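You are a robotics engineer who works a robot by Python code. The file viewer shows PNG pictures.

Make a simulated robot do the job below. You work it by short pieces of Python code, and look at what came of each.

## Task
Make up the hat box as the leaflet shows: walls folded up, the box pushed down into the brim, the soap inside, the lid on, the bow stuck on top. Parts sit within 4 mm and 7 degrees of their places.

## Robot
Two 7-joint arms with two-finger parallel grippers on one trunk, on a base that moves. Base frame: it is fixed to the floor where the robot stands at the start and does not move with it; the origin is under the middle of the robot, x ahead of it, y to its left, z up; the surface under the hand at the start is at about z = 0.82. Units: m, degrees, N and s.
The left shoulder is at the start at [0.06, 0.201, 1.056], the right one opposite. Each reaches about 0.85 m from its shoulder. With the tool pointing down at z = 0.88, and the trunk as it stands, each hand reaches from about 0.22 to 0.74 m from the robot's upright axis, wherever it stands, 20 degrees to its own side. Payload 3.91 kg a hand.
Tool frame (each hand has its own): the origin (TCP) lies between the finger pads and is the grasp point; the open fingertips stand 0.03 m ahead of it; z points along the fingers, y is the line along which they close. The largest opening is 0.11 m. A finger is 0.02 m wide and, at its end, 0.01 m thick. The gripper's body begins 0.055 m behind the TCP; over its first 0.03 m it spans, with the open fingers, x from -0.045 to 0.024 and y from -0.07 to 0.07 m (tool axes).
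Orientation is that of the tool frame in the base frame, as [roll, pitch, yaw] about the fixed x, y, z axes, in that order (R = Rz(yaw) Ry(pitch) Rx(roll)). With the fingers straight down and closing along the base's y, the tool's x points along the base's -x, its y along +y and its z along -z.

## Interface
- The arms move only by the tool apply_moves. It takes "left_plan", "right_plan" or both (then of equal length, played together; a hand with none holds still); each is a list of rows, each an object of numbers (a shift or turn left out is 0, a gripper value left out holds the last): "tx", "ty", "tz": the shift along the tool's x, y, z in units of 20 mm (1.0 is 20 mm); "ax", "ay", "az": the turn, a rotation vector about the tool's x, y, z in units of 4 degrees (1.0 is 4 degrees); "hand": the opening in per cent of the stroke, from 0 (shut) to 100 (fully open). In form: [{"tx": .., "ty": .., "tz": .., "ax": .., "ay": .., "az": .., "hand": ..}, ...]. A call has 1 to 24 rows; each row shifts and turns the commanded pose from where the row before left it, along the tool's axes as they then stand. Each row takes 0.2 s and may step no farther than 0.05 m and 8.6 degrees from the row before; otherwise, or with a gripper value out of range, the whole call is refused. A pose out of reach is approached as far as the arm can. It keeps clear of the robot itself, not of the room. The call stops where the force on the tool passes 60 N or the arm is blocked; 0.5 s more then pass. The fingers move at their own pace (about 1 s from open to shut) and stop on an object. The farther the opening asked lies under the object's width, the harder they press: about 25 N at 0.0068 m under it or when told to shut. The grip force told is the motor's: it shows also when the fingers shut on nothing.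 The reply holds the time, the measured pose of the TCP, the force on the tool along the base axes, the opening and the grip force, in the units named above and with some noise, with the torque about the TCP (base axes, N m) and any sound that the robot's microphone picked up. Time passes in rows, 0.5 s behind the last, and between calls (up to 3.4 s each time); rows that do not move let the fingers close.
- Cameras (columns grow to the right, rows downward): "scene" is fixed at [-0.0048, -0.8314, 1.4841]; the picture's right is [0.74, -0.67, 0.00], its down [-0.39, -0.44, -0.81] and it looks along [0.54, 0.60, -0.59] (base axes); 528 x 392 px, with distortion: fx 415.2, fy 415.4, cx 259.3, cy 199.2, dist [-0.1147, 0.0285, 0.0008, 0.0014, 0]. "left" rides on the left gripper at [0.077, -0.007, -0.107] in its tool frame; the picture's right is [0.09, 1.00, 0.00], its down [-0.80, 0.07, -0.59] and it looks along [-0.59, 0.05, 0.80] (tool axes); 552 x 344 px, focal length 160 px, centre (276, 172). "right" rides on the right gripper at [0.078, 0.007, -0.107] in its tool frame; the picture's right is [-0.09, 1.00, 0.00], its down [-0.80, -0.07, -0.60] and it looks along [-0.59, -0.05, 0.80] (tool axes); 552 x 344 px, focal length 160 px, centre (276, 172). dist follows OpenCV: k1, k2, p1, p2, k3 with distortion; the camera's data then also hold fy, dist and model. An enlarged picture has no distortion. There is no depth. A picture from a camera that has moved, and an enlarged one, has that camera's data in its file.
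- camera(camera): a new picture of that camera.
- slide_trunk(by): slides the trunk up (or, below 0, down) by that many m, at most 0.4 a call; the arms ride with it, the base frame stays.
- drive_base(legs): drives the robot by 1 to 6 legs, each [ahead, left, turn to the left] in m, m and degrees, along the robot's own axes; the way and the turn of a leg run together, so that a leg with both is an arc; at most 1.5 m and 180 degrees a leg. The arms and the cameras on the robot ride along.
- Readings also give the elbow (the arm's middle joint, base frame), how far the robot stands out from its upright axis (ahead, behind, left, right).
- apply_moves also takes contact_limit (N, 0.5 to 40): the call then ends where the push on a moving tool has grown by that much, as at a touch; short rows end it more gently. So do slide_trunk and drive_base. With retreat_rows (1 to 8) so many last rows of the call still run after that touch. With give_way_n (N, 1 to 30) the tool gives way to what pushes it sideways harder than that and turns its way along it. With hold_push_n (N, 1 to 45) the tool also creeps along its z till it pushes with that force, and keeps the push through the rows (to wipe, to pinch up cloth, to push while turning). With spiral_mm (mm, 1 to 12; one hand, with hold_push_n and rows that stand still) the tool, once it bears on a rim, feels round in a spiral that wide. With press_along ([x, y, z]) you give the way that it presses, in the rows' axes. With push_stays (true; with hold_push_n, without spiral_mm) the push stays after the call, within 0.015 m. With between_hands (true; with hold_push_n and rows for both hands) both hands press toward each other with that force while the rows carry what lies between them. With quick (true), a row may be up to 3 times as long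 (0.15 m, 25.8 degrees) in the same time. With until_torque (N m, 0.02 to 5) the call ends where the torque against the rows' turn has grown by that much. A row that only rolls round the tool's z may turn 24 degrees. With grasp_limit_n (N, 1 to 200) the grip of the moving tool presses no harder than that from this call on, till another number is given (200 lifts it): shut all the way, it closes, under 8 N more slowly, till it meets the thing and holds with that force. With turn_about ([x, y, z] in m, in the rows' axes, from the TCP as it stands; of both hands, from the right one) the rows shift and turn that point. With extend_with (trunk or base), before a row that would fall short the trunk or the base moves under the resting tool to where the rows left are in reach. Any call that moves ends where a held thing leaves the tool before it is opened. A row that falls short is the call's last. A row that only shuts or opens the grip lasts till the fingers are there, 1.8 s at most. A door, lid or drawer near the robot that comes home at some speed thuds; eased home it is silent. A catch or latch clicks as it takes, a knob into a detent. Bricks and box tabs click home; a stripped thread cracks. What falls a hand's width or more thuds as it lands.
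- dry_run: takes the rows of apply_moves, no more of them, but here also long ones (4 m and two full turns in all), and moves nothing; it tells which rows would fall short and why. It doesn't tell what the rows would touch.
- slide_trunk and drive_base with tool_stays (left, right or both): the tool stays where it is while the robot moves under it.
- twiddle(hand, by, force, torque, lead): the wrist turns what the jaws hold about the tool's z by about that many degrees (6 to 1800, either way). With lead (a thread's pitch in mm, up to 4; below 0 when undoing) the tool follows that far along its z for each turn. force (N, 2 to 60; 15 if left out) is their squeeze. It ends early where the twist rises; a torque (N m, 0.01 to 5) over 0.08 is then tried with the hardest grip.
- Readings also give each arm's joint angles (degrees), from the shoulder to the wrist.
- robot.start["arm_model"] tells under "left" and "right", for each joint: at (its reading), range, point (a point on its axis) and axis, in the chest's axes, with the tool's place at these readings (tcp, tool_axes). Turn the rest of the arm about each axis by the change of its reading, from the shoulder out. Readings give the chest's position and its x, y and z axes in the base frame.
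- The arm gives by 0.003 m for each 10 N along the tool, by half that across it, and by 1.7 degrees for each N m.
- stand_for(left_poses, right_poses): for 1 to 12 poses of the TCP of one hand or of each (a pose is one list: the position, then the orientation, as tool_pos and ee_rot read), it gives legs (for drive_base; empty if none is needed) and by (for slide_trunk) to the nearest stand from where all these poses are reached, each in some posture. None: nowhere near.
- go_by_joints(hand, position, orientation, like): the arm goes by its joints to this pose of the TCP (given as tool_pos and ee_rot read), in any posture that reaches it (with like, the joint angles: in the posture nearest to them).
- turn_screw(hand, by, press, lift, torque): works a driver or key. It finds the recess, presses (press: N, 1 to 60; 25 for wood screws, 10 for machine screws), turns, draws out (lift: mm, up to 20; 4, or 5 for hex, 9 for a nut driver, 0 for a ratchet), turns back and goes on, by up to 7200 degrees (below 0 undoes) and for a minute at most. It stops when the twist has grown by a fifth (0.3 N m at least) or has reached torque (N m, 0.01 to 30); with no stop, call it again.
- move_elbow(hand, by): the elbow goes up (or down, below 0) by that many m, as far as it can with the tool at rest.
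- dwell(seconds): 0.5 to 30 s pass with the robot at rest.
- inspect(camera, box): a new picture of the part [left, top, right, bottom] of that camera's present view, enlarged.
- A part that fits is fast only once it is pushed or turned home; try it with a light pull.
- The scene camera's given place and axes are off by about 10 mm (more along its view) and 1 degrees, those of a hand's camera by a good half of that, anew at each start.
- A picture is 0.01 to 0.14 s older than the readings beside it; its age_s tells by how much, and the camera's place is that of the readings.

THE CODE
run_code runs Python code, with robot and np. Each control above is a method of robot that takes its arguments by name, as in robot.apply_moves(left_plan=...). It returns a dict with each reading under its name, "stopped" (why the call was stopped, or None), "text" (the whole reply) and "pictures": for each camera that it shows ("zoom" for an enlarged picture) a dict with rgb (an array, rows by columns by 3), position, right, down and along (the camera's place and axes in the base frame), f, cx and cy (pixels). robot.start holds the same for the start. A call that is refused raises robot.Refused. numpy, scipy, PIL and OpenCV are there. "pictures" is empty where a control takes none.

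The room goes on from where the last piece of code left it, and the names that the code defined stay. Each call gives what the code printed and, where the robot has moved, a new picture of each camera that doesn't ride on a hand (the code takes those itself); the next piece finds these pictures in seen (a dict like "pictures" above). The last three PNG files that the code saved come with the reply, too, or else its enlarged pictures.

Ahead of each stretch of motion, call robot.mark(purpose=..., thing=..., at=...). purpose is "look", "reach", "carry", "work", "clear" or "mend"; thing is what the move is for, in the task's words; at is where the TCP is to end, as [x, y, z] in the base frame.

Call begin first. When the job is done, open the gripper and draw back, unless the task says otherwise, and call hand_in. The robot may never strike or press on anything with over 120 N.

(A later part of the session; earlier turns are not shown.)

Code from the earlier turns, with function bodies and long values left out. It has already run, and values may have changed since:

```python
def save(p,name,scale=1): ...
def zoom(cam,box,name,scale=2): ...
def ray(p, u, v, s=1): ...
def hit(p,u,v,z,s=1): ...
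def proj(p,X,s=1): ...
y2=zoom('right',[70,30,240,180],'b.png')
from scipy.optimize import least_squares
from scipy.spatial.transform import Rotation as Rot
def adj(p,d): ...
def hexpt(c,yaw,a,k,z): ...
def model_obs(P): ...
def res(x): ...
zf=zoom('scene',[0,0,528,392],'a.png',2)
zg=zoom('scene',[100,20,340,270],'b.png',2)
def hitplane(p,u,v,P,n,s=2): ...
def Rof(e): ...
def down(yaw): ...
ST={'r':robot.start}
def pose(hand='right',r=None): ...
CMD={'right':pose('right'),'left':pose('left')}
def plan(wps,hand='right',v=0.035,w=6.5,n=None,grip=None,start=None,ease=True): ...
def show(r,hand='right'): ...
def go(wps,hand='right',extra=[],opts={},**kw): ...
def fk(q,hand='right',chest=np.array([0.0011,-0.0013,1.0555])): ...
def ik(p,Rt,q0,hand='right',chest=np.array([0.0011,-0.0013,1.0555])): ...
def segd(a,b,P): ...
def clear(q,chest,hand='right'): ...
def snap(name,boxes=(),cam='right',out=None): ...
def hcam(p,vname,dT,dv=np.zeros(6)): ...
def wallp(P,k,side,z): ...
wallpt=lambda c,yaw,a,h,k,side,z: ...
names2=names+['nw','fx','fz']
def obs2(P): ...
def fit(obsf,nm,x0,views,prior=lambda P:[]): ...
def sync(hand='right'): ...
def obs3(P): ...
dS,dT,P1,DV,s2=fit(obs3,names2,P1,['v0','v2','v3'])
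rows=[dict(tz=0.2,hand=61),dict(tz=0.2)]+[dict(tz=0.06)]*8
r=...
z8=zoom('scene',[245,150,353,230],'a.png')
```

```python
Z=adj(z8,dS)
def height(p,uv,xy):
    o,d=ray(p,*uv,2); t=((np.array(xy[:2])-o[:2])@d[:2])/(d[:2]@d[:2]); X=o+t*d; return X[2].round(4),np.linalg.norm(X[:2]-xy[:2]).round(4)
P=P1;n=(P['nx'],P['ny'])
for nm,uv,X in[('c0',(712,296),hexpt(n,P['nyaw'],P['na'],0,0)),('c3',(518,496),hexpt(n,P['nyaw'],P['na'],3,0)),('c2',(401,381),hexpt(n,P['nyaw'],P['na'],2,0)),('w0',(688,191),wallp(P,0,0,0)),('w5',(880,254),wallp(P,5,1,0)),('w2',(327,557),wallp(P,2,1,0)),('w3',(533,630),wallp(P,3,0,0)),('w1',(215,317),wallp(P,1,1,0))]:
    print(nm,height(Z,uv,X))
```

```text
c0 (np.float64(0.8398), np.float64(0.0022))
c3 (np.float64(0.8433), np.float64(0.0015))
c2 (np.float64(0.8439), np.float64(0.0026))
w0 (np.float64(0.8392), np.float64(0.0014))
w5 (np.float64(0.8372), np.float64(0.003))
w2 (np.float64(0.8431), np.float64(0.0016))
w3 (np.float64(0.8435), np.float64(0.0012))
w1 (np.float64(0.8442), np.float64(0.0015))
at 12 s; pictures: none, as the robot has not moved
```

```python
from scipy.spatial import cKDTree
Zf=adj(zf,dS); Zg=adj(zg,dS)
A=hit(Zf,603,467,0.819,2);B=hit(Zf,854,719,0.819,2);A2=hit(Zg,333,752,0.819,2);B2=hit(Zg,201,487,0.819,2)
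def stand(Aa,Bb):
    e=(Bb-Aa); Lh=np.linalg.norm(e); e/=Lh; bk=np.array([e[1],-e[0],0]); bk*=np.sign(bk[0])
    prof=[np.array([0.15*t,0.26*t]) for t in np.linspace(0,1,40)]+[np.array([0.185-0.065*t,0.21*t]) for t in np.linspace(0,1,30)]+[np.array([0.185*t,0]) for t in np.linspace(0,1,20)]
    return np.array([Aa+e*s_+bk*p[0]+[0,0,p[1]] for s_ in np.linspace(0,Lh,60) for p in prof])
HAT=stand(A,B);CAKE=stand(A2,B2); print(A,A2)
tH=cKDTree(HAT);tC=cKDTree(CAKE)
g=lambda xs,ys,zs:np.array([[x,y,z] for x in xs for y in ys for z in zs])
HANDP=np.r_[g(np.linspace(-.045,.024,6),np.linspace(-.072,.072,12),np.linspace(-.055,-.125,6)),
   np.array([[.045*np.cos(t),.045*np.sin(t),z] for t in np.linspace(0,6.28,16) for z in np.linspace(-.125,-.25,10)]),
   g(np.linspace(.05,.12,6),np.linspace(-.022,.036,5),np.linspace(-.09,-.155,5)), g([-.01,.01],np.linspace(-.055,.055,8),np.linspace(.03,-.055,6))]
NETP=np.array([[-0.0792+0.118*np.cos(t),0.118*np.sin(t),0.033] for t in np.linspace(0,6.28,60)])
def check(poses,load=None,chest=np.array([0.002,-0.0006,1.1367]),verbose=True):
    q=np.array(ST['r']['right_joint angles']); out=[]
    for p,R in poses:
        H=p+R.apply(HANDP); q,e=ik(p,R,q,chest=chest); pts,_,_=fk(q,'right',chest)
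        F=pts[3]+np.linspace(0,1,20)[:,None]*(pts[5]-pts[3])
        row=[tH.query(H)[0].min(),tC.query(H)[0].min(),tC.query(F)[0].min()-0.045]
        if load is not None: N=p+R.apply(load); row+=[tH.query(N)[0].min(),tC.query(N)[0].min()]
        out.append(row)
        if verbose: print(p.round(3),round(R.as_euler('xyz',degrees=True)[2]),np.round(row,3),q.round(0))
    print('min',np.min(out,0).round(3))
def nettcp(c,yaw,z): 
    t=np.radians(yaw); return (np.array([c[0]+0.0792*np.cos(t),c[1]+0.0792*np.sin(t),z]),down(yaw))
bc=(P1['bx'],P1['by'])
wps=[nettcp((0.733,-0.235),166.5,0.925),nettcp((0.66,-0.225),176,0.975),nettcp((0.56,-0.262),196,0.985),nettcp((0.46,-0.335),206.2,0.965),nettcp((0.37,-0.338),206.2,0.93),nettcp(bc,206.2,0.90)]
rows,poses=plan(wps,v=0.03,w=5); print(len(rows)); check(poses,NETP); print(robot.dry_run(right_plan=rows)['text'])
```

```text
[ 0.609  -0.3447  0.819 ] [ 0.2894 -0.178   0.819 ]
20
[ 0.661 -0.219  0.889] 166 [0.061 0.106 0.069 0.033 0.152] [  7.  72.  11.  45. -34.  66.  24.]
[ 0.658 -0.217  0.912] 166 [0.066 0.099 0.083 0.03  0.156] [  6.  70.  11.  46. -33.  68.  25.]
[ 0.651 -0.217  0.935] 167 [0.072 0.091 0.099 0.023 0.156] [  6.  66.  11.  49. -33.  68.  25.]
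[ 0.629 -0.217  0.955] 169 [0.085 0.068 0.113 0.015 0.141] [  6.  60.  12.  58. -33.  66.  25.]
[ 0.599 -0.218  0.97 ] 173 [0.104 0.037 0.118 0.015 0.117] [  7.  54.  13.  68. -34.  64.  24.]
[ 0.573 -0.221  0.976] 177 [0.118 0.012 0.115 0.021 0.095] [  8.  49.  13.  75. -35.  61.  22.]
[ 0.549 -0.231  0.98 ] -178 [0.126 0.005 0.109 0.024 0.075] [ 10.  45.  14.  82. -36.  59.  18.]
[ 0.526 -0.249  0.983] -172 [0.134 0.014 0.101 0.027 0.055] [ 14.  42.  15.  87. -37.  57.  12.]
[ 0.502 -0.268  0.985] -167 [0.144 0.025 0.096 0.031 0.036] [ 17.  38.  16.  93. -37.  55.   6.]
[ 0.48  -0.287  0.985] -163 [0.157 0.013 0.096 0.038 0.02 ] [ 21.  35.  17.  97. -38.  54.   0.]
[ 0.459 -0.309  0.983] -160 [0.168 0.028 0.103 0.045 0.008] [ 25.  32.  17. 101. -38.  52.  -5.]
[ 0.439 -0.334  0.979] -157 [0.176 0.042 0.116 0.053 0.006] [ 29.  29.  17. 103. -38.  50. -12.]
[ 0.418 -0.356  0.973] -155 [0.185 0.06  0.13  0.063 0.008] [ 34.  27.  17. 106. -38.  47. -17.]
[ 0.397 -0.369  0.967] -154 [0.197 0.077 0.141 0.077 0.01 ] [ 37.  26.  17. 109. -38.  45. -21.]
[ 0.371 -0.371  0.96 ] -154 [0.214 0.085 0.147 0.094 0.007] [ 39.  24.  16. 114. -39.  41. -22.]
[ 0.343 -0.372  0.951] -154 [0.235 0.095 0.155 0.114 0.009] [ 41.  22.  15. 119. -40.  37. -22.]
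[ 0.315 -0.373  0.94 ] -154 [0.255 0.107 0.166 0.131 0.019] [ 43.  20.  13. 124. -43.  33. -22.]
[ 0.293 -0.372  0.924] -154 [0.27  0.115 0.175 0.142 0.031] [ 44.  21.  10. 128. -47.  28. -20.]
[ 0.281 -0.369  0.908] -154 [0.275 0.116 0.176 0.146 0.034] [ 43.  23.   6. 130. -52.  24. -16.]
[ 0.276 -0.368  0.9  ] -154 [0.275 0.115 0.176 0.148 0.033] [ 42.  24.   4. 130. -55.  22. -13.]
min [0.061 0.005 0.069 0.015 0.006]
every row is in reach
at 12 s; pictures: scene
```

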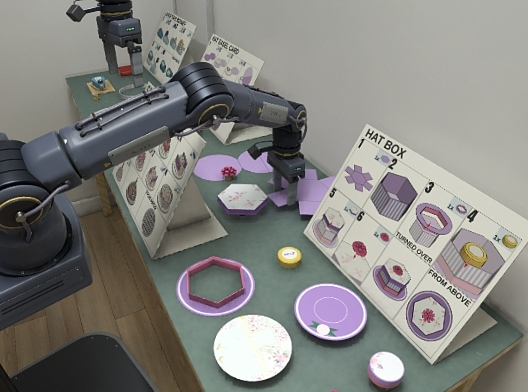

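```python
from scipy.optimize import minimize
tO=cKDTree(np.r_[HAT,CAKE])
def mk(x): return [nettcp(w[:2],w[3]*1000,w[2]) for w in x.reshape(-1,4)]+[nettcp(bc,206.2,0.90)]
def cost(x):
    rows,poses=plan(mk(x),n=26,ease=False); c=0; Ps=np.array([CMD['right'][0]]+[p for p,_ in poses])
    for p,R in poses:
        c+=max(0,0.045-tO.query(p+R.apply(HANDP[::3]))[0].min())**2*1e3+max(0,0.034-tO.query(p+R.apply(NETP))[0].min())**2*1e3
    return c+np.linalg.norm(np.diff(Ps,axis=0),axis=1).sum()*0.5+np.sum(np.diff(Ps,2,axis=0)**2)*50
xs=np.array([[0.735,-0.23,0.95,.170],[0.66,-0.25,1.03,.190],[0.56,-0.31,1.04,.204],[0.44,-0.37,0.99,.206]]).ravel()
o=minimize(cost,xs,method='Powell',options=dict(maxfev=2500,xtol=1e-3,ftol=1e-3),bounds=[(v-0.05,v+0.05) if i%4<3 else (v-0.02,v+0.02) for i,v in enumerate(xs)])
print(o.fun,cost(xs),o.x.reshape(-1,4))
rows,poses=plan(mk(o.x),v=0.03,w=5); print(len(rows)); check(poses,NETP)
```

```text
0.2879600121707247 3.852281411238963 [[ 0.7087 -0.2121  0.9374  0.1824]
 [ 0.6196 -0.2388  1.0264  0.2088]
 [ 0.5504 -0.2998  1.0275  0.2014]
 [ 0.4392 -0.3662  0.9625  0.1885]]
22
[ 0.658 -0.219  0.884] 168 [0.062 0.105 0.067 0.036 0.148] [  7.  72.  11.  46. -34.  65.  23.]
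[ 0.651 -0.217  0.899] 172 [0.068 0.091 0.078 0.036 0.144] [  7.  69.  12.  49. -35.  65.  20.]
[ 0.641 -0.216  0.918] 177 [0.075 0.077 0.09  0.035 0.14 ] [  7.  66.  13.  54. -35.  65.  17.]
[ 0.63  -0.215  0.937] -178 [0.083 0.065 0.101 0.034 0.134] [  7.  62.  14.  58. -36.  65.  14.]
[ 0.618 -0.219  0.956] -172 [0.089 0.055 0.113 0.035 0.127] [  8.  58.  15.  62. -36.  66.   9.]
[ 0.605 -0.227  0.978] -166 [0.092 0.046 0.126 0.035 0.12 ] [ 10.  54.  17.  65. -37.  67.   3.]
[ 0.591 -0.24   0.998] -160 [0.096 0.048 0.138 0.034 0.111] [ 11.  50.  18.  69. -37.  67.  -4.]
[ 0.576 -0.255  1.015] -155 [0.102 0.068 0.149 0.035 0.101] [ 14.  46.  20.  72. -37.  68.  -9.]
[ 0.559 -0.27   1.025] -152 [0.11  0.068 0.155 0.035 0.089] [ 16.  43.  21.  76. -37.  68. -13.]
[ 0.54  -0.285  1.027] -152 [0.121 0.053 0.153 0.034 0.075] [ 19.  39.  21.  81. -37.  66. -14.]
[ 0.516 -0.303  1.027] -154 [0.139 0.046 0.15  0.035 0.06 ] [ 21.  35.  20.  86. -36.  64. -14.]
[ 0.49  -0.321  1.027] -157 [0.159 0.049 0.151 0.04  0.048] [ 24.  31.  20.  91. -35.  61. -13.]
[ 0.466 -0.335  1.026] -160 [0.178 0.054 0.153 0.052 0.039] [ 27.  28.  19.  96. -34.  59. -12.]
[ 0.442 -0.349  1.018] -163 [0.194 0.061 0.154 0.062 0.034] [ 30.  25.  18. 100. -33.  55. -11.]
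[ 0.418 -0.362  1.004] -167 [0.207 0.07  0.154 0.07  0.034] [ 32.  24.  16. 105. -33.  51. -10.]
[ 0.394 -0.372  0.986] -170 [0.218 0.082 0.155 0.078 0.035] [ 35.  23.  14. 109. -34.  47.  -9.]
[ 0.37  -0.377  0.969] -171 [0.23  0.092 0.156 0.088 0.036] [ 37.  22.  13. 113. -35.  42.  -8.]
[ 0.346 -0.378  0.953] -171 [0.242 0.098 0.159 0.1   0.035] [ 38.  21.  11. 118. -37.  37.  -8.]
[ 0.323 -0.377  0.936] -167 [0.254 0.102 0.164 0.114 0.034] [ 40.  22.  10. 122. -41.  32. -10.]
[ 0.299 -0.374  0.919] -161 [0.267 0.108 0.171 0.128 0.035] [ 42.  23.   8. 126. -46.  27. -13.]
[ 0.283 -0.37   0.906] -156 [0.273 0.113 0.175 0.141 0.038] [ 42.  24.   5. 129. -52.  23. -13.]
[ 0.276 -0.368  0.9  ] -154 [0.275 0.115 0.176 0.148 0.033] [ 41.  24.   4. 130. -55.  22. -13.]
min [0.062 0.046 0.067 0.034 0.033]
at 12 s; pictures: none, as the robot has not moved
```

```python
wps=[nettcp((0.736,-0.237),167.5,0.898),nettcp((0.709,-0.214),181,0.942),nettcp((0.62,-0.239),203,1.026),nettcp((0.55,-0.302),206.2,1.027),nettcp((0.44,-0.368),206.2,0.965),nettcp(bc,206.2,0.895)]
rows,poses=plan(wps,n=24); check(poses,NETP,verbose=False)
print(max(np.linalg.norm([r_['tx'],r_['ty'],r_['tz']])*0.02 for r_ in rows),max(abs(r_['az'])*4 for r_ in rows))
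r=go(wps,n=24)
v=snap('v4'); save(v['full'],'a.png',2)
z9=zoom('scene',[140,210,300,330],'b.png')
```

```text
min [0.06  0.035 0.068 0.031 0.034]
0.03027737904382859 5.838877737861968
t 17.5 stopped None
  tool_pos [0.2756, -0.3654, 0.8945]
  ee_rot [-180.0, -0.3, -154.3]
  wrist_force [-0.3, -0.3, -0.4]
  wrist_torque [0.02, -0.03, 0.01]
  opening 0.0595
  grasp_force 12.3
  elbow [0.1704, -0.3951, 1.394]
  joint angles [39.7, 25.1, 2.3, 130.7, -56.4, 20.5, -10.5]
  chest [0.0013, -0.0004, 1.1369]
   ["right joints allow a turn about the tool's z of: [300.0, -170.0]"]
at 17 s; pictures: scene, a.png, b.png
```

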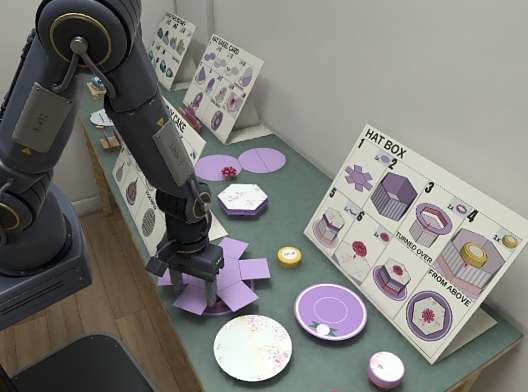

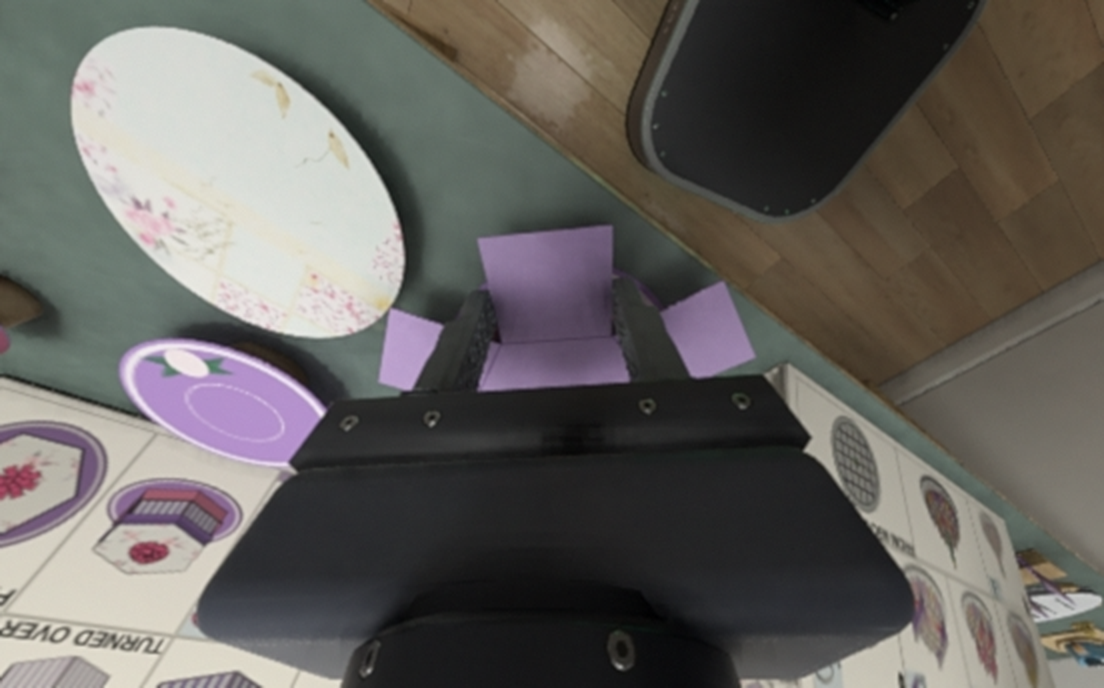

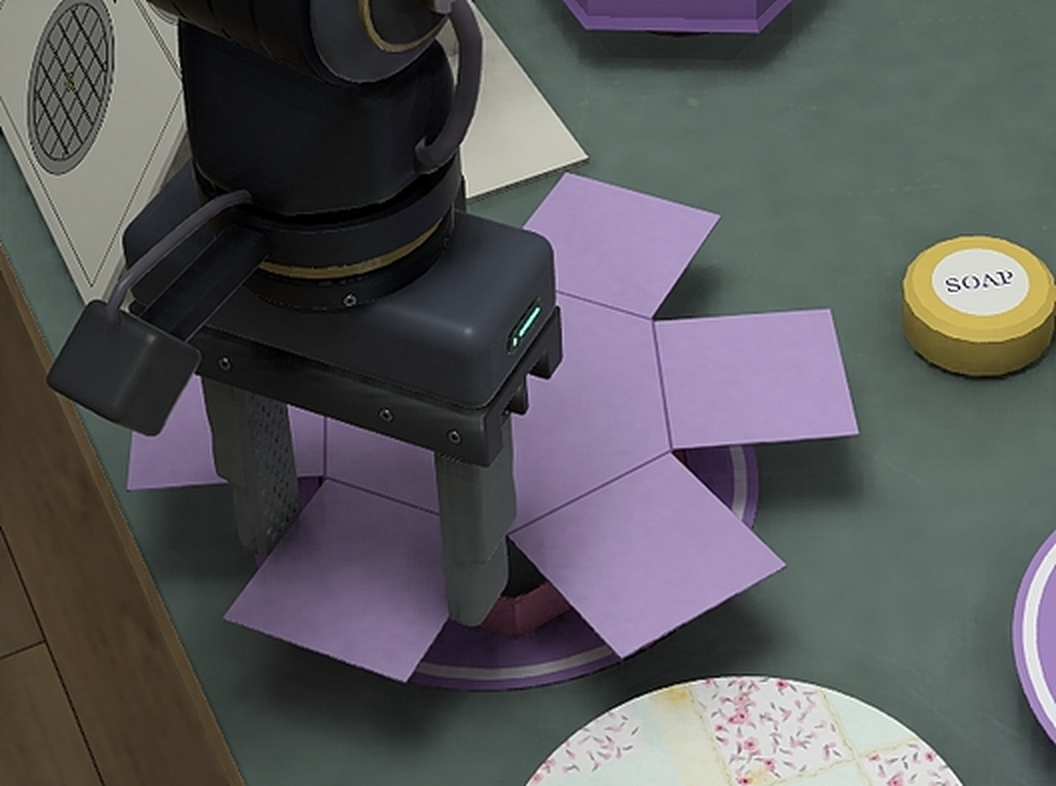

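```python
dS,dT,P2,DV,s2=fit(obs3,names2,P1,['v0','v2','v3'],prior=lambda P:[(P['zt']-0.8201)/0.0005])
def netlocal(P,kind,k,side=0,ang=0):
    if kind=='c': return hexpt((0,0),0,P['na'],k,0)
    t=np.radians(60*k+30); nn=np.array([np.cos(t),np.sin(t),0]); tt=np.array([-np.sin(t),np.cos(t),0])
    return nn*(P['na']*np.cos(np.pi/6)+P['nh']*np.cos(ang))+tt*P['nw']*(side-0.5)+np.array([0,0,P['nh']*np.sin(ang)])
def fitnet(P,obs,x0,prior):
    def res(x):
        R=Rot.from_euler('xyz',x[3:6],degrees=True); out=[]
        for p,kind,k,side,uv in obs: out+=list((proj(p,x[:3]+R.apply(netlocal(P,kind,k,side,np.radians(x[6+k]))),2)-uv)/1.0)
        return np.r_[out,prior(x,R)]
    s=least_squares(res,x0,x_scale='jac'); print(s.x.round(4),'rms',np.sqrt(np.mean(s.fun**2)).round(2)); return s
Z=adj(z9,dS); tp,tR=pose()
ob=[(Z,'c',2,0,(324,477)),(Z,'c',3,0,(511,534)),(Z,'c',4,0,(674,450)),(Z,'c',5,0,(654,320)),(Z,'w',2,0,(223,617)),(Z,'w',2,1,(406,683)),(Z,'w',3,0,(623,659)),(Z,'w',3,1,(786,566)),(Z,'w',4,0,(859,434)),(Z,'w',4,1,(830,309)),(Z,'w',5,0,(720,215)),(Z,'w',5,1,(566,173)),(Z,'w',1,1,(127,490))]
c2=netlocal(P2,'c',2)*.5+netlocal(P2,'c',3)*.5
for sig in(0.0005,0.1):
    sn=fitnet(P2,ob,np.r_[bc,0.863,0,0,55.7,np.zeros(6)],lambda x,R:np.r_[x[6:]/np.array([.5,.5,3,.5,.5,.5]),((x[:3]+R.apply(c2))[2]-(tp[2]-0.0297))/sig])
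print('brim',P2['bx'],P2['by'],P2['byaw']+60,'from TCP',tp+tR.apply([-0.0792,0,0]))
```

```text
dS [ 0.0068 -0.0105 -0.0056  0.0028 -0.0133 -0.0039] 
dT [ 0.0022  0.0023 -0.0068  0.0111 -0.0054  0.0091] [0.0006 0.0005 0.0009 0.002  0.0021 0.0032]
v0 [ 0.0003 -0.0003 -0.0003 -0.0004  0.0012 -0.0009]
v2 [-0.0002  0.0004  0.0005 -0.0007 -0.0014 -0.0002]
v3 [-0.0001 -0.0001  0.0005  0.     -0.0002  0.0001]
zt=0.8198(0.0005), bx=0.3470(0.0009), by=-0.3324(0.0010), byaw=-3.7958(0.1947), ba=0.0677(0.0002), bz=0.8425(0.0007), bi=0.0636(0.0003), lx=0.5673(0.0008), ly=-0.1634(0.0007), lyaw=16.4130(0.1896), la=0.0655(0.0002), lz=0.8613(0.0005), la2=0.0677(0.0002), lz2=0.8454(0.0006), nx=0.7362(0.0009), ny=-0.2397(0.0008), nyaw=16.5159(0.1937), na=0.0621(0.0002), nh=0.0598(0.0002), nw=0.0604(0.0002), fx=0.0093(0.0003), fz=0.0289(0.0008)
rms 0.5688468333473699 max 1.836980012954778 5 184
[ 0.3465 -0.3314  0.8623  1.7323  2.4362 55.7817  0.     -0.0249 -2.3754
 -0.387  -0.0005  0.0009] rms 1.24
[ 0.3462 -0.3319  0.863   1.7741  2.5041 55.8065  0.     -0.0798 -2.432
 -0.4155 -0.0095  0.0149] rms 1.23
brim 0.34697822019236874 -0.33235963185729545 56.2041737955786 from TCP [ 0.347  -0.3311  0.8941]
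at 17 s; pictures: none, as the robot has not moved
```

```python
sync(); tp,tR=pose()
cen=np.array([0.3464,-0.3316]); dxy=np.array([0.3470,-0.3324])-cen
t0=np.radians(205.75);t1=np.radians(206.2)
tgt=tp+np.r_[dxy+0.0792*np.array([np.cos(t1)-np.cos(t0),np.sin(t1)-np.sin(t0)]),0]; tgt[2]=0.8738
print(tgt)
r=go([(np.r_[tgt[:2],0.882],down(206.15)),(tgt,down(206.15))],n=6)
z10=zoom('scene',[150,235,290,340],'b.png')
v=snap('v5');w7=zoom('right',[190,95,370,207],'a.png')
```

```text
[ 0.2765 -0.3668  0.8738]
t 19.2 stopped None
  tool_pos [0.2751, -0.3687, 0.8735]
  ee_rot [-179.8, 0.4, -153.7]
  wrist_force [-0.1, 0.5, -0.7]
  wrist_torque [0.04, -0.01, -0.01]
  opening 0.0595
  grasp_force 12.0
  elbow [0.1903, -0.4011, 1.3799]
  joint angles [37.6, 29.0, -2.4, 130.1, -62.1, 15.8, -6.2]
  chest [0.0014, -0.0005, 1.1369]
   ["right joints allow a turn about the tool's z of: [310.0, -180.0]"]
at 19 s; pictures: scene, b.png, a.png
```

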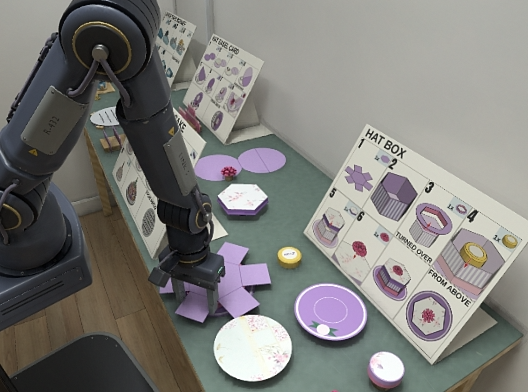

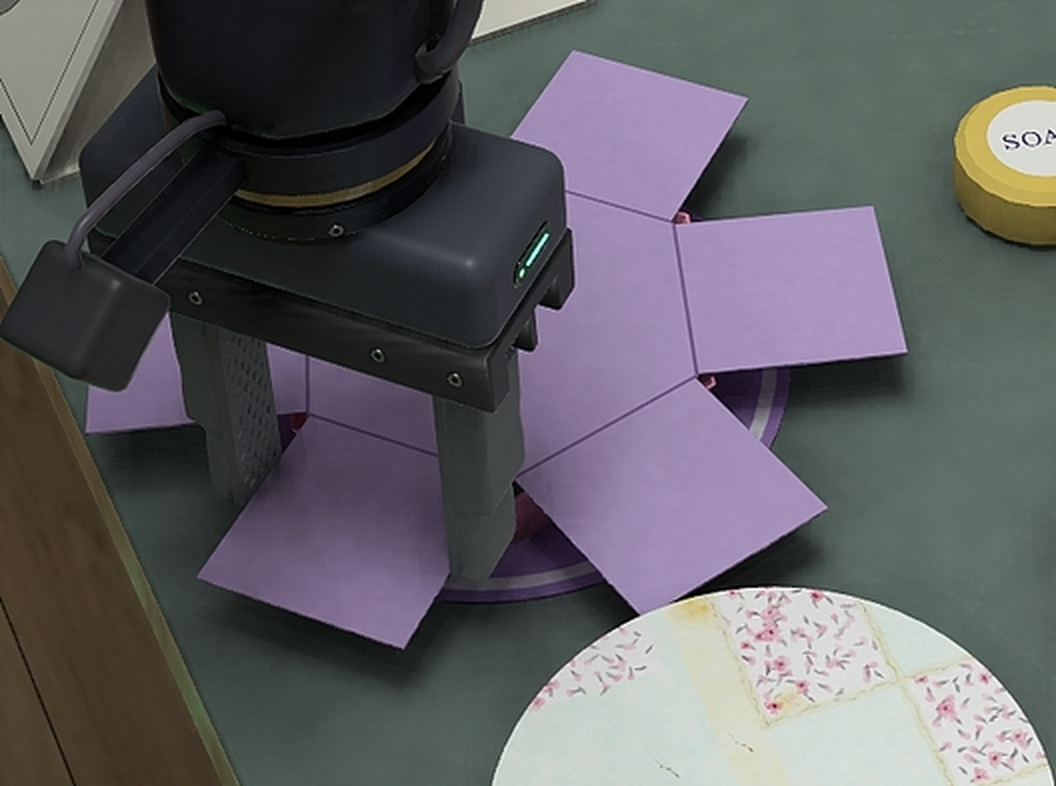

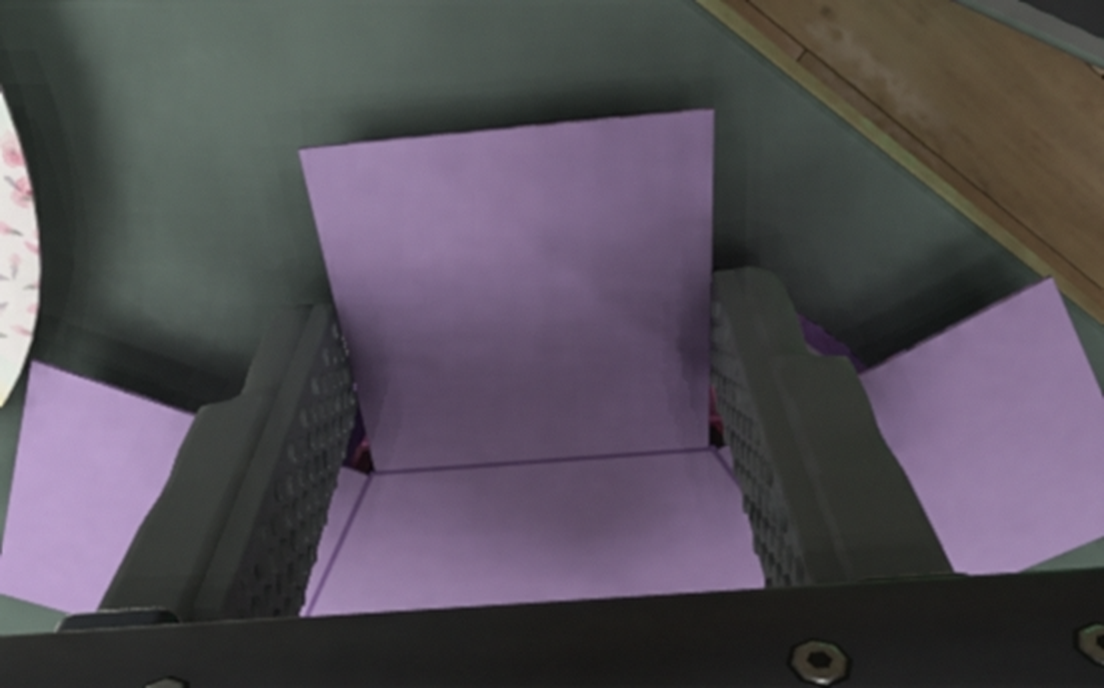

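```python
Z=adj(z10,dS); tp,tR=pose()
ob=[(Z,'c',2,0,(307,413)),(Z,'c',4,0,(698,375)),(Z,'c',5,0,(676,223)),(Z,'w',2,0,(197,577)),(Z,'w',2,1,(404,649)),(Z,'w',3,1,(828,508)),(Z,'w',4,0,(907,353)),(Z,'w',4,1,(873,206)),(Z,'w',5,0,(747,98)),(Z,'w',5,1,(574,50)),(Z,'w',1,1,(85,433))]
sn=fitnet(P2,ob,np.r_[bc,0.843,0,0,55.7,np.zeros(6)],lambda x,R:np.r_[x[6:]/np.array([.5,.5,3,.5,.5,.5]),(x[2]-0.8433)/0.001])
print([proj(Z,hexpt((P2['bx'],P2['by']),P2['byaw'],P2['ba'],k,P2['bz']),2).round(0) for k in range(6)])
z11=zoom('scene',[190,255,260,310],'b.png')
```

```text
[ 0.3467 -0.3327  0.8442  0.6676  1.0612 56.1623 -0.     -0.0485 -1.4692
 -0.0392  0.0307  0.1276] rms 0.76
[array([689., 214.]), array([484., 155.]), array([290., 254.]), array([292., 429.]), array([514., 501.]), array([716., 384.])]
at 19 s; pictures: b.png
```

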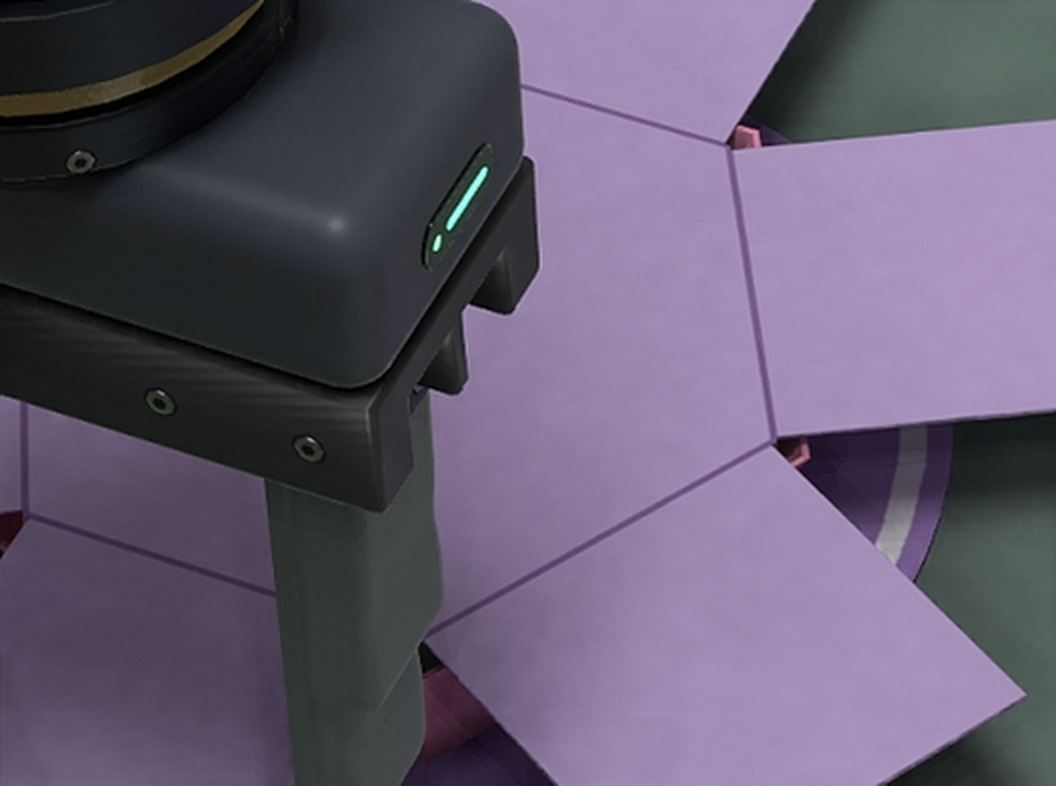

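```python
robot.mark(purpose='clear',thing='box blank',at=[0.2756,-0.3677,0.887])
r=robot.apply_moves(right_plan=[dict(tz=0.05),dict(hand=62),dict(tz=-0.25),dict(tz=-0.4)]); ST['r']=r; show(r)
CMD['right']=(np.array([0.2756,-0.3677,0.8742-0.001+0.013]),down(206.15))
robot.mark(purpose='reach',thing='box floor',at=[0.347,-0.3325,0.878])
r=go([([0.31,-0.3506,0.892],down(206.15)),([0.3469,-0.3325,0.880],down(206.15))],v=0.025,grip=(44,1))
z10=zoom('scene',[150,235,290,340],'b.png')
v=snap('v6');w7=zoom('right',[120,0,440,200],'a.png')
```

```text
t 21.0 stopped None
  tool_pos [0.2742, -0.3694, 0.8866]
  ee_rot [180.0, 0.4, -153.8]
  wrist_force [0.0, -0.1, -0.4]
  wrist_torque [-0.01, -0.02, 0.02]
  opening 0.0687
  grasp_force 0.0
  elbow [0.1759, -0.3942, 1.3892]
  joint angles [39.7, 26.4, 0.8, 130.5, -58.3, 18.4, -10.2]
  chest [0.0014, -0.0005, 1.1369]
   ["right joints allow a turn about the tool's z of: [300.0, -170.0]"]
t 22.5 stopped None
  tool_pos [0.346, -0.3322, 0.8787]
  ee_rot [-179.8, 0.1, -153.8]
  wrist_force [0.7, -0.5, 0.3]
  wrist_torque [0.01, 0.02, 0.03]
  opening 0.0497
  grasp_force 0.0
  elbow [0.2251, -0.3853, 1.3677]
  joint angles [29.1, 33.7, 3.5, 122.0, -54.7, 24.6, -2.2]
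  chest [0.0017, -0.0003, 1.1369]
   ["right joints allow a turn about the tool's z of: [280.0, -180.0]"]
at 22 s; pictures: scene, b.png, a.png
```

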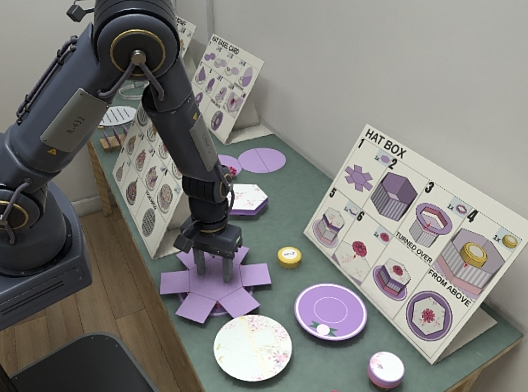

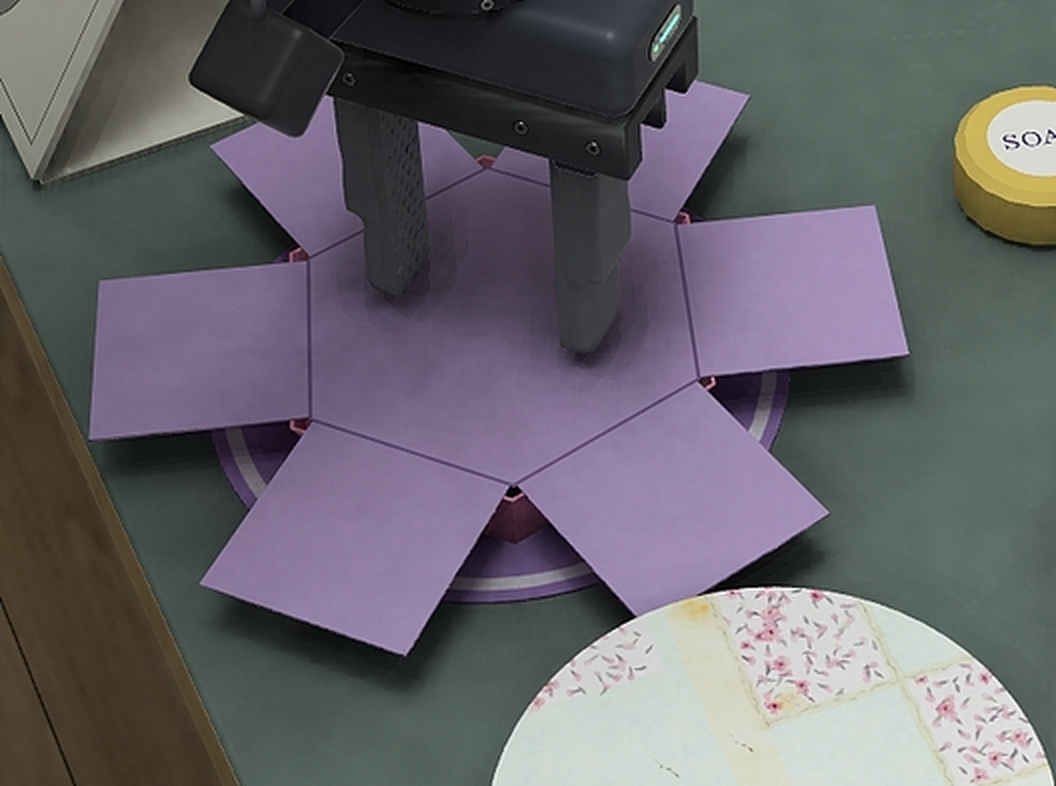

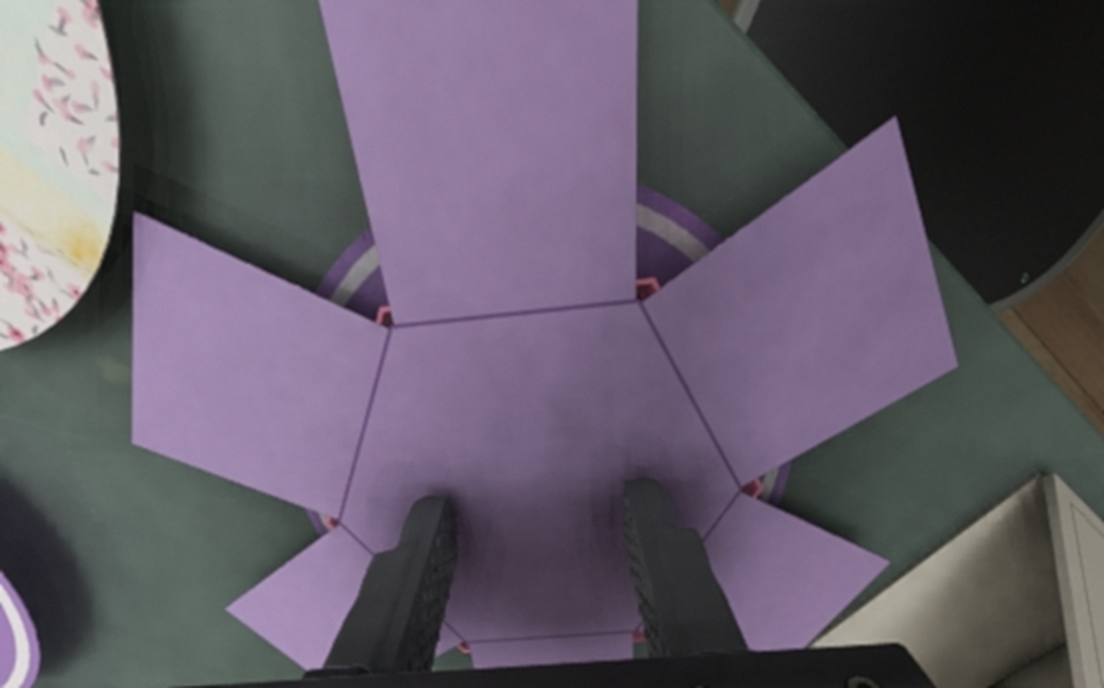

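```python
Z=adj(z10,dS); H=hcam(w7,'v6',dT)
ob=[(Z,'c',1,0,(308,258)),(Z,'c',2,0,(311,419)),(Z,'c',3,0,(513,486)),(Z,'c',4,0,(700,378)),(Z,'c',5,0,(677,223)),(Z,'c',0,0,(486,168)),(Z,'w',2,0,(200,584)),(Z,'w',2,1,(407,657)),(Z,'w',3,1,(830,513)),(Z,'w',4,0,(910,355)),(Z,'w',4,1,(875,205)),(Z,'w',5,0,(751,95)),(Z,'w',1,1,(89,440)),(Z,'w',1,0,(99,281)),(Z,'w',0,1,(210,147))]
sn=fitnet(P2,ob,np.r_[bc,0.843,0,0,55.7,np.zeros(6)],lambda x,R:np.r_[x[6:]/1,(x[2]-0.8433)/0.0005])
ob=[(H,'c',3,0,(391,326)),(H,'c',2,0,(640,300)),(H,'c',1,0,(741,489)),(H,'c',4,0,(341,522)),(H,'c',5,0,(470,642)),(H,'w',3,0,(134,211)),(H,'w',3,1,(132,442)),(H,'w',1,1,(896,116)),(H,'w',1,0,(958,366)),(H,'w',0,1,(890,563)),(H,'w',4,0,(226,608))]
sh=fitnet(P2,ob,np.r_[bc,0.843,0,0,55.7,np.zeros(6)],lambda x,R:np.r_[x[6:]/1,(x[2]-0.8433)/0.005])
print('rim corners by hand cam',[hit(H,*uv,sh.x[2]-0.0007,2) for uv in[(378,308),(655,277),(762,484),(323,523)]])
print('expected',[hexpt((P2['bx'],P2['by']),P2['byaw'],P2['ba'],k,0) for k in(4,3,2,5)])
for zz in(0.84,0.85,0.86):
    print(zz,[hit(H,*uv,zz,2) for uv in[(120,180),(100,280)]],[hit(Z,*uv,zz,2) for uv in[(700,592),(640,610),(780,587)]])
print(hit(H,134,211,0.8433,2),hit(H,132,442,0.8433,2))
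```

```text
[ 0.3468 -0.3335  0.8435  0.1424 -0.0863 56.1742 -0.5087  0.0007 -0.5757
  0.1111  0.0016  0.1981] rms 0.5
[ 0.3465 -0.3334  0.8422  0.1492  0.268  56.1616  0.4507 -0.0809 -0.
  0.1684  0.0565  0.    ] rms 0.85
rim corners by hand cam [array([ 0.3092, -0.3892,  0.8415]), array([ 0.2788, -0.3279,  0.8415]), array([ 0.3158, -0.2726,  0.8415]), array([ 0.3768, -0.3941,  0.8415])]
expected [array([ 0.3093, -0.3886,  0.    ]), array([ 0.2794, -0.3279,  0.    ]), array([ 0.3171, -0.2716,  0.    ]), array([ 0.3769, -0.3931,  0.    ])]
0.84 [array([ 0.3043, -0.4489,  0.84  ]), array([ 0.3278, -0.4551,  0.84  ])] [array([ 0.3283, -0.4434,  0.84  ]), array([ 0.313 , -0.4374,  0.84  ]), array([ 0.3449, -0.4561,  0.84  ])]
0.85 [array([ 0.3021, -0.443 ,  0.85  ]), array([ 0.324 , -0.4488,  0.85  ])] [array([ 0.3232, -0.4496,  0.85  ]), array([ 0.3081, -0.4437,  0.85  ]), array([ 0.3395, -0.4621,  0.85  ])]
0.86 [array([ 0.2999, -0.4371,  0.86  ]), array([ 0.3203, -0.4425,  0.86  ])] [array([ 0.3181, -0.4558,  0.86  ]), array([ 0.3032, -0.45  ,  0.86  ]), array([ 0.3342, -0.4682,  0.86  ])]
[ 0.3086 -0.4444  0.8433] [ 0.3682 -0.4484  0.8433]
at 22 s; pictures: none, as the robot has not moved
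```

```python
import cv2
z12=zoom('scene',[200,300,320,390],'a.png')
w8=zoom('right',[20,0,200,112],'b.png')
def bright_edge(p,thr=170,minarea=3000):
    im=p['rgb'].astype(np.float32); m=((im[...,1]>thr)|((im[...,0]>200)&(im[...,2]<im[...,0]))).astype(np.uint8)
    m=cv2.morphologyEx(m,cv2.MORPH_CLOSE,np.ones((5,5),np.uint8))
    cs,_=cv2.findContours(m,cv2.RETR_EXTERNAL,cv2.CHAIN_APPROX_NONE); c=max(cs,key=cv2.contourArea)
    c=cv2.convexHull(c)[:,0,:].astype(float); h,w=m.shape
    return c[(c[:,0]>2)&(c[:,1]>2)&(c[:,0]<w-3)&(c[:,1]<h-3)]
def circ(pts):
    Am=np.c_[2*pts[:,:2],np.ones(len(pts))]; b=(pts[:,:2]**2).sum(1); x=np.linalg.lstsq(Am,b,rcond=None)[0]; rr=np.sqrt(x[2]+x[0]**2+x[1]**2)
    return x[:2],rr,np.std(np.linalg.norm(pts[:,:2]-x[:2],axis=1))
for zz in(0.845,0.85,0.855):
  for nm,p in[('scene now',adj(z12,dS)),('hand now',hcam(w8,'v6',dT)),('hand start',hcam(y2,'v0',dT,DV['v0']))]:
    e=bright_edge(p); pts=np.array([hit(p,u,v,zz) for u,v in e]); print(zz,nm,len(e),circ(pts))
```

```text
0.845 scene now 89 (array([ 0.295 , -0.5097]), np.float64(0.06917344216120186), np.float64(4.640933734242347e-05))
0.845 hand now 47 (array([ 0.2935, -0.5161]), np.float64(0.07026426007690513), np.float64(2.7982483211721593e-05))
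0.845 hand start 59 (array([ 0.2932, -0.5148]), np.float64(0.06916130969869524), np.float64(8.123639298220168e-05))
0.85 scene now 89 (array([ 0.2927, -0.5123]), np.float64(0.06862744037359282), np.float64(4.604301783657471e-05))
0.85 hand now 47 (array([ 0.2927, -0.5108]), np.float64(0.06789673093949197), np.float64(2.7039623438220712e-05))
0.85 hand start 59 (array([ 0.2927, -0.5123]), np.float64(0.06834217434564933), np.float64(8.02742422980177e-05))
0.855 scene now 89 (array([ 0.2904, -0.5149]), np.float64(0.06808143858598055), np.float64(4.567669833071504e-05))
0.855 hand now 47 (array([ 0.2919, -0.5055]), np.float64(0.0655292018020762), np.float64(2.6096763664727285e-05))
0.855 hand start 59 (array([ 0.2921, -0.5097]), np.float64(0.06752303899260251), np.float64(7.931209161383336e-05))
at 22 s; pictures: a.png, b.png
```

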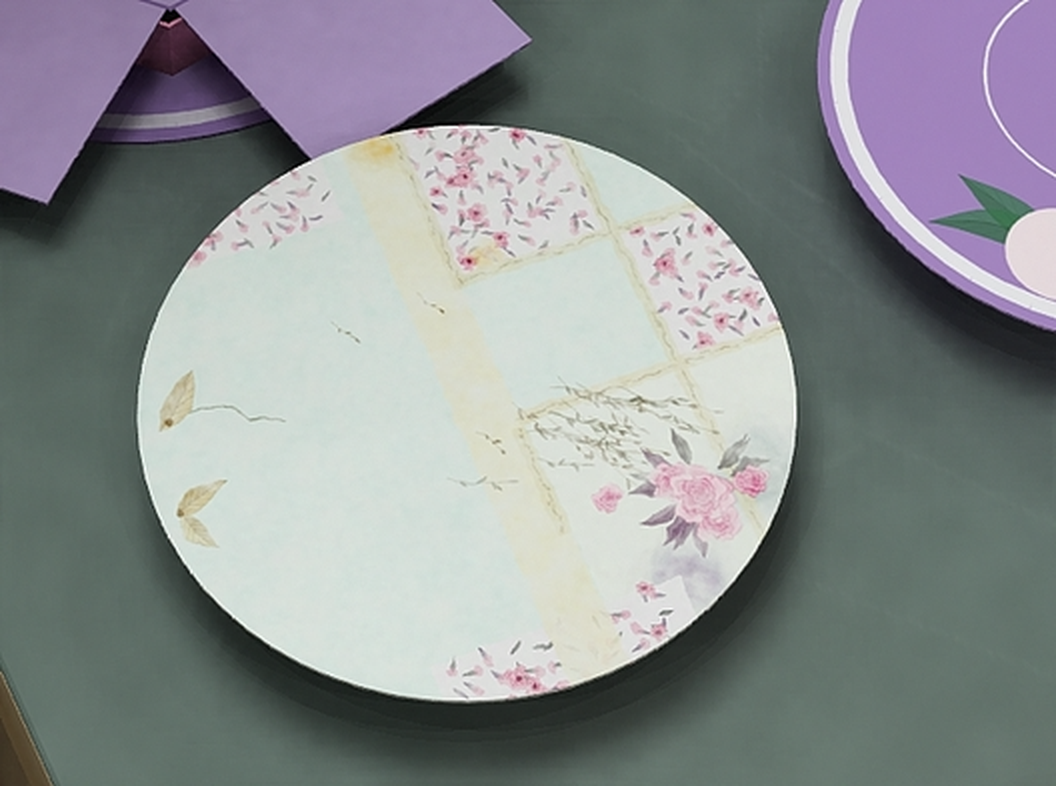

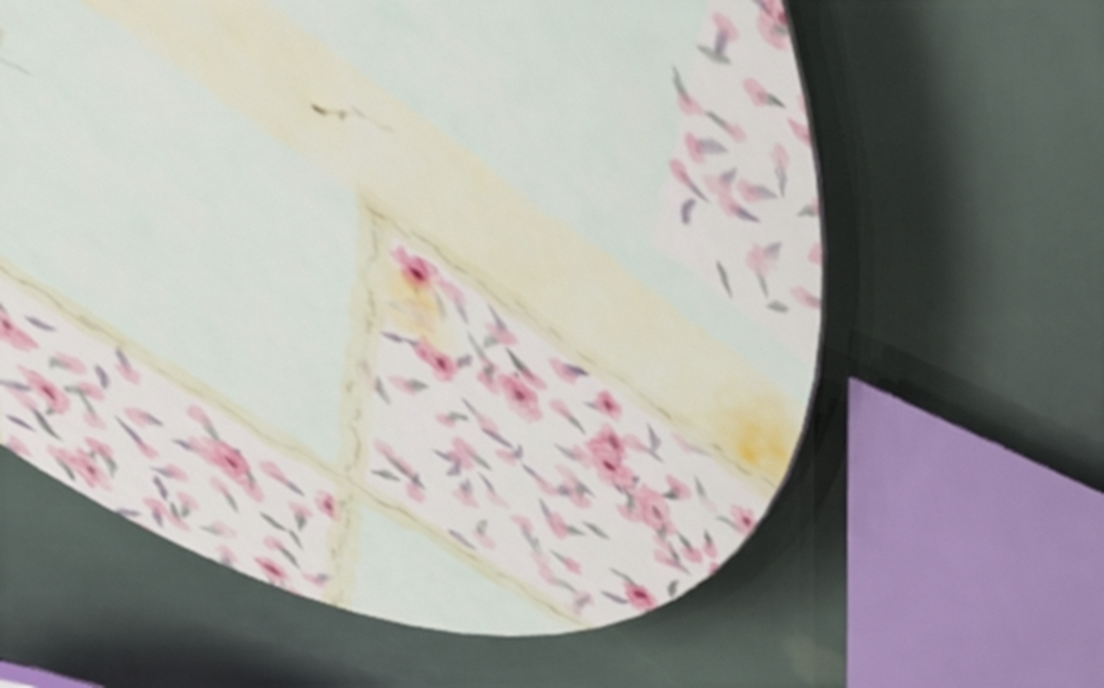

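```python
robot.mark(purpose='work',thing='fold the walls up in the brim collar',at=[0.347,-0.3315,0.864])
def rel(dlist,hand='right'):
    p,R=CMD[hand]; rows=[]
    for d in dlist:
        e=R.inv().apply(np.array(d,float))/0.02; rows.append(dict(tx=float(e[0]),ty=float(e[1]),tz=float(e[2])))
    return rows
def gorel(dlist,hand='right',**opts):
    r=robot.apply_moves(**{hand+'_plan':rel(dlist,hand)},**opts); ST['r']=r
    CMD[hand]=(CMD[hand][0]+np.sum(dlist,0),CMD[hand][1]) if not r['stopped'] else (pose(hand)[0],CMD[hand][1]); show(r,hand); return r
r=gorel([[0,0,-.003],[0,0,-.003],[0,0.0005,-.001],[0,0.0005,-.001]]+[[0,0,-.001]]*8+[[0,0,0]]*2,contact_limit=25)
z10=zoom('scene',[150,235,290,340],'b.png')
w7=zoom('right',[120,0,440,200],'a.png')
```

```text
t 25.5 stopped None
  tool_pos [0.3468, -0.3315, 0.867]
  ee_rot [-180.0, 0.3, -153.9]
  wrist_force [-0.5, -1.2, 7.8]
  wrist_torque [-0.1, 0.03, -0.03]
  opening 0.0483
  grasp_force 0.1
  elbow [0.2326, -0.3827, 1.3605]
  joint angles [28.4, 36.1, 1.8, 121.3, -56.4, 22.3, -0.6]
  chest [0.0013, 0.0, 1.1368]
   ["right joints allow a turn about the tool's z of: [280.0, -180.0]"]
at 26 s; pictures: scene, b.png, a.png
```

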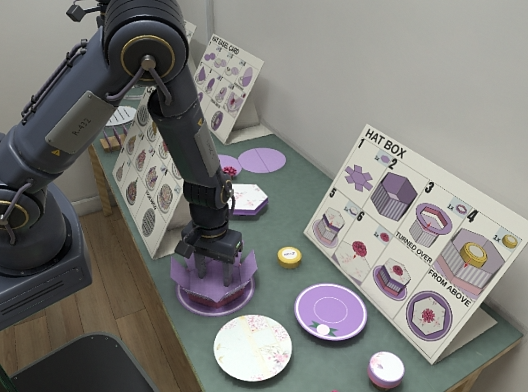

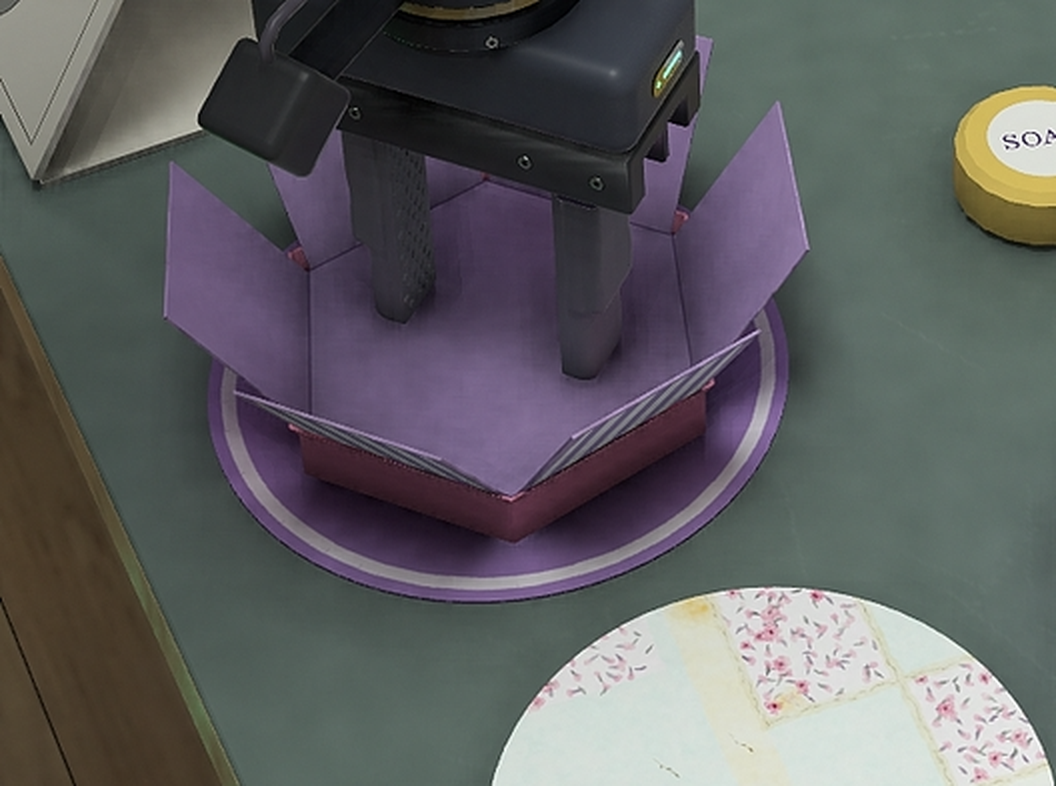

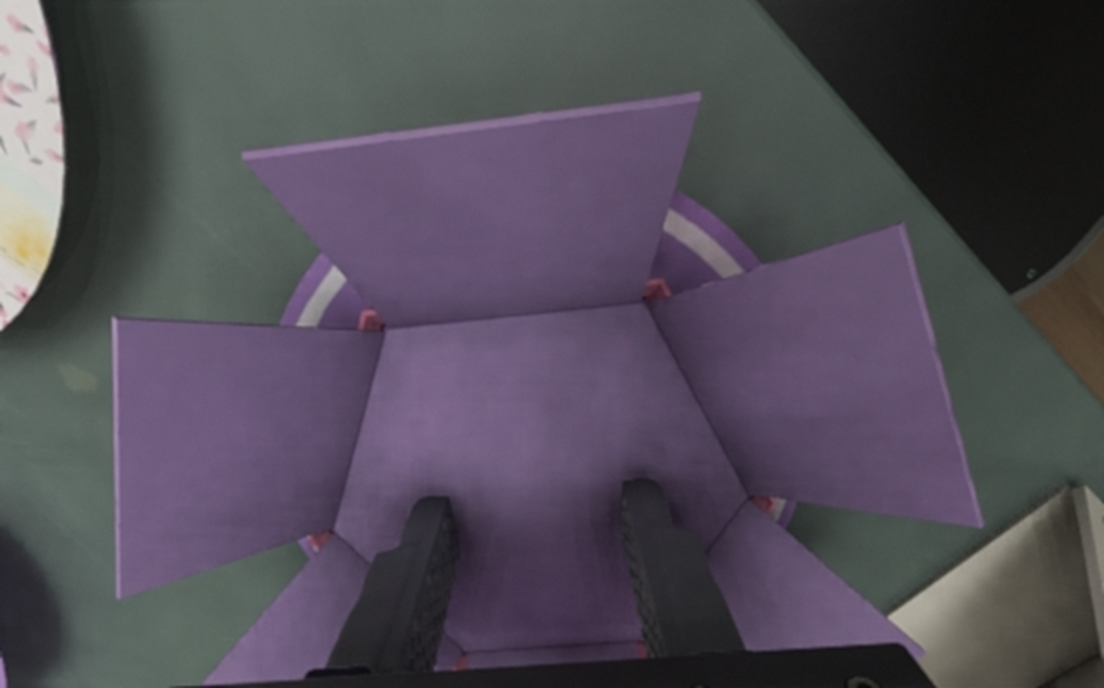

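```python
robot.mark(purpose='work',thing='push the box down into the brim',at=[0.347,-0.3315,0.851])
r=gorel([[0,0,-.0015]]*12+[[0,0,0]]*2,contact_limit=20)
z10=zoom('scene',[150,235,290,340],'b.png')
v=snap('v7');w7=zoom('right',[120,0,440,200],'a.png')
```

```text
t 29.1 stopped None
  tool_pos [0.3462, -0.3327, 0.8515]
  ee_rot [179.9, 0.3, -153.9]
  wrist_force [-1.5, -0.2, 11.4]
  wrist_torque [-0.06, 0.09, 0.0]
  opening 0.0483
  grasp_force 0.2
  elbow [0.2491, -0.385, 1.3499]
  joint angles [27.1, 39.1, -1.0, 120.6, -58.9, 19.6, 1.9]
  chest [0.001, 0.0001, 1.137]
   ["right joints allow a turn about the tool's z of: [290.0, -190.0]"]
at 29 s; pictures: scene, b.png, a.png
```

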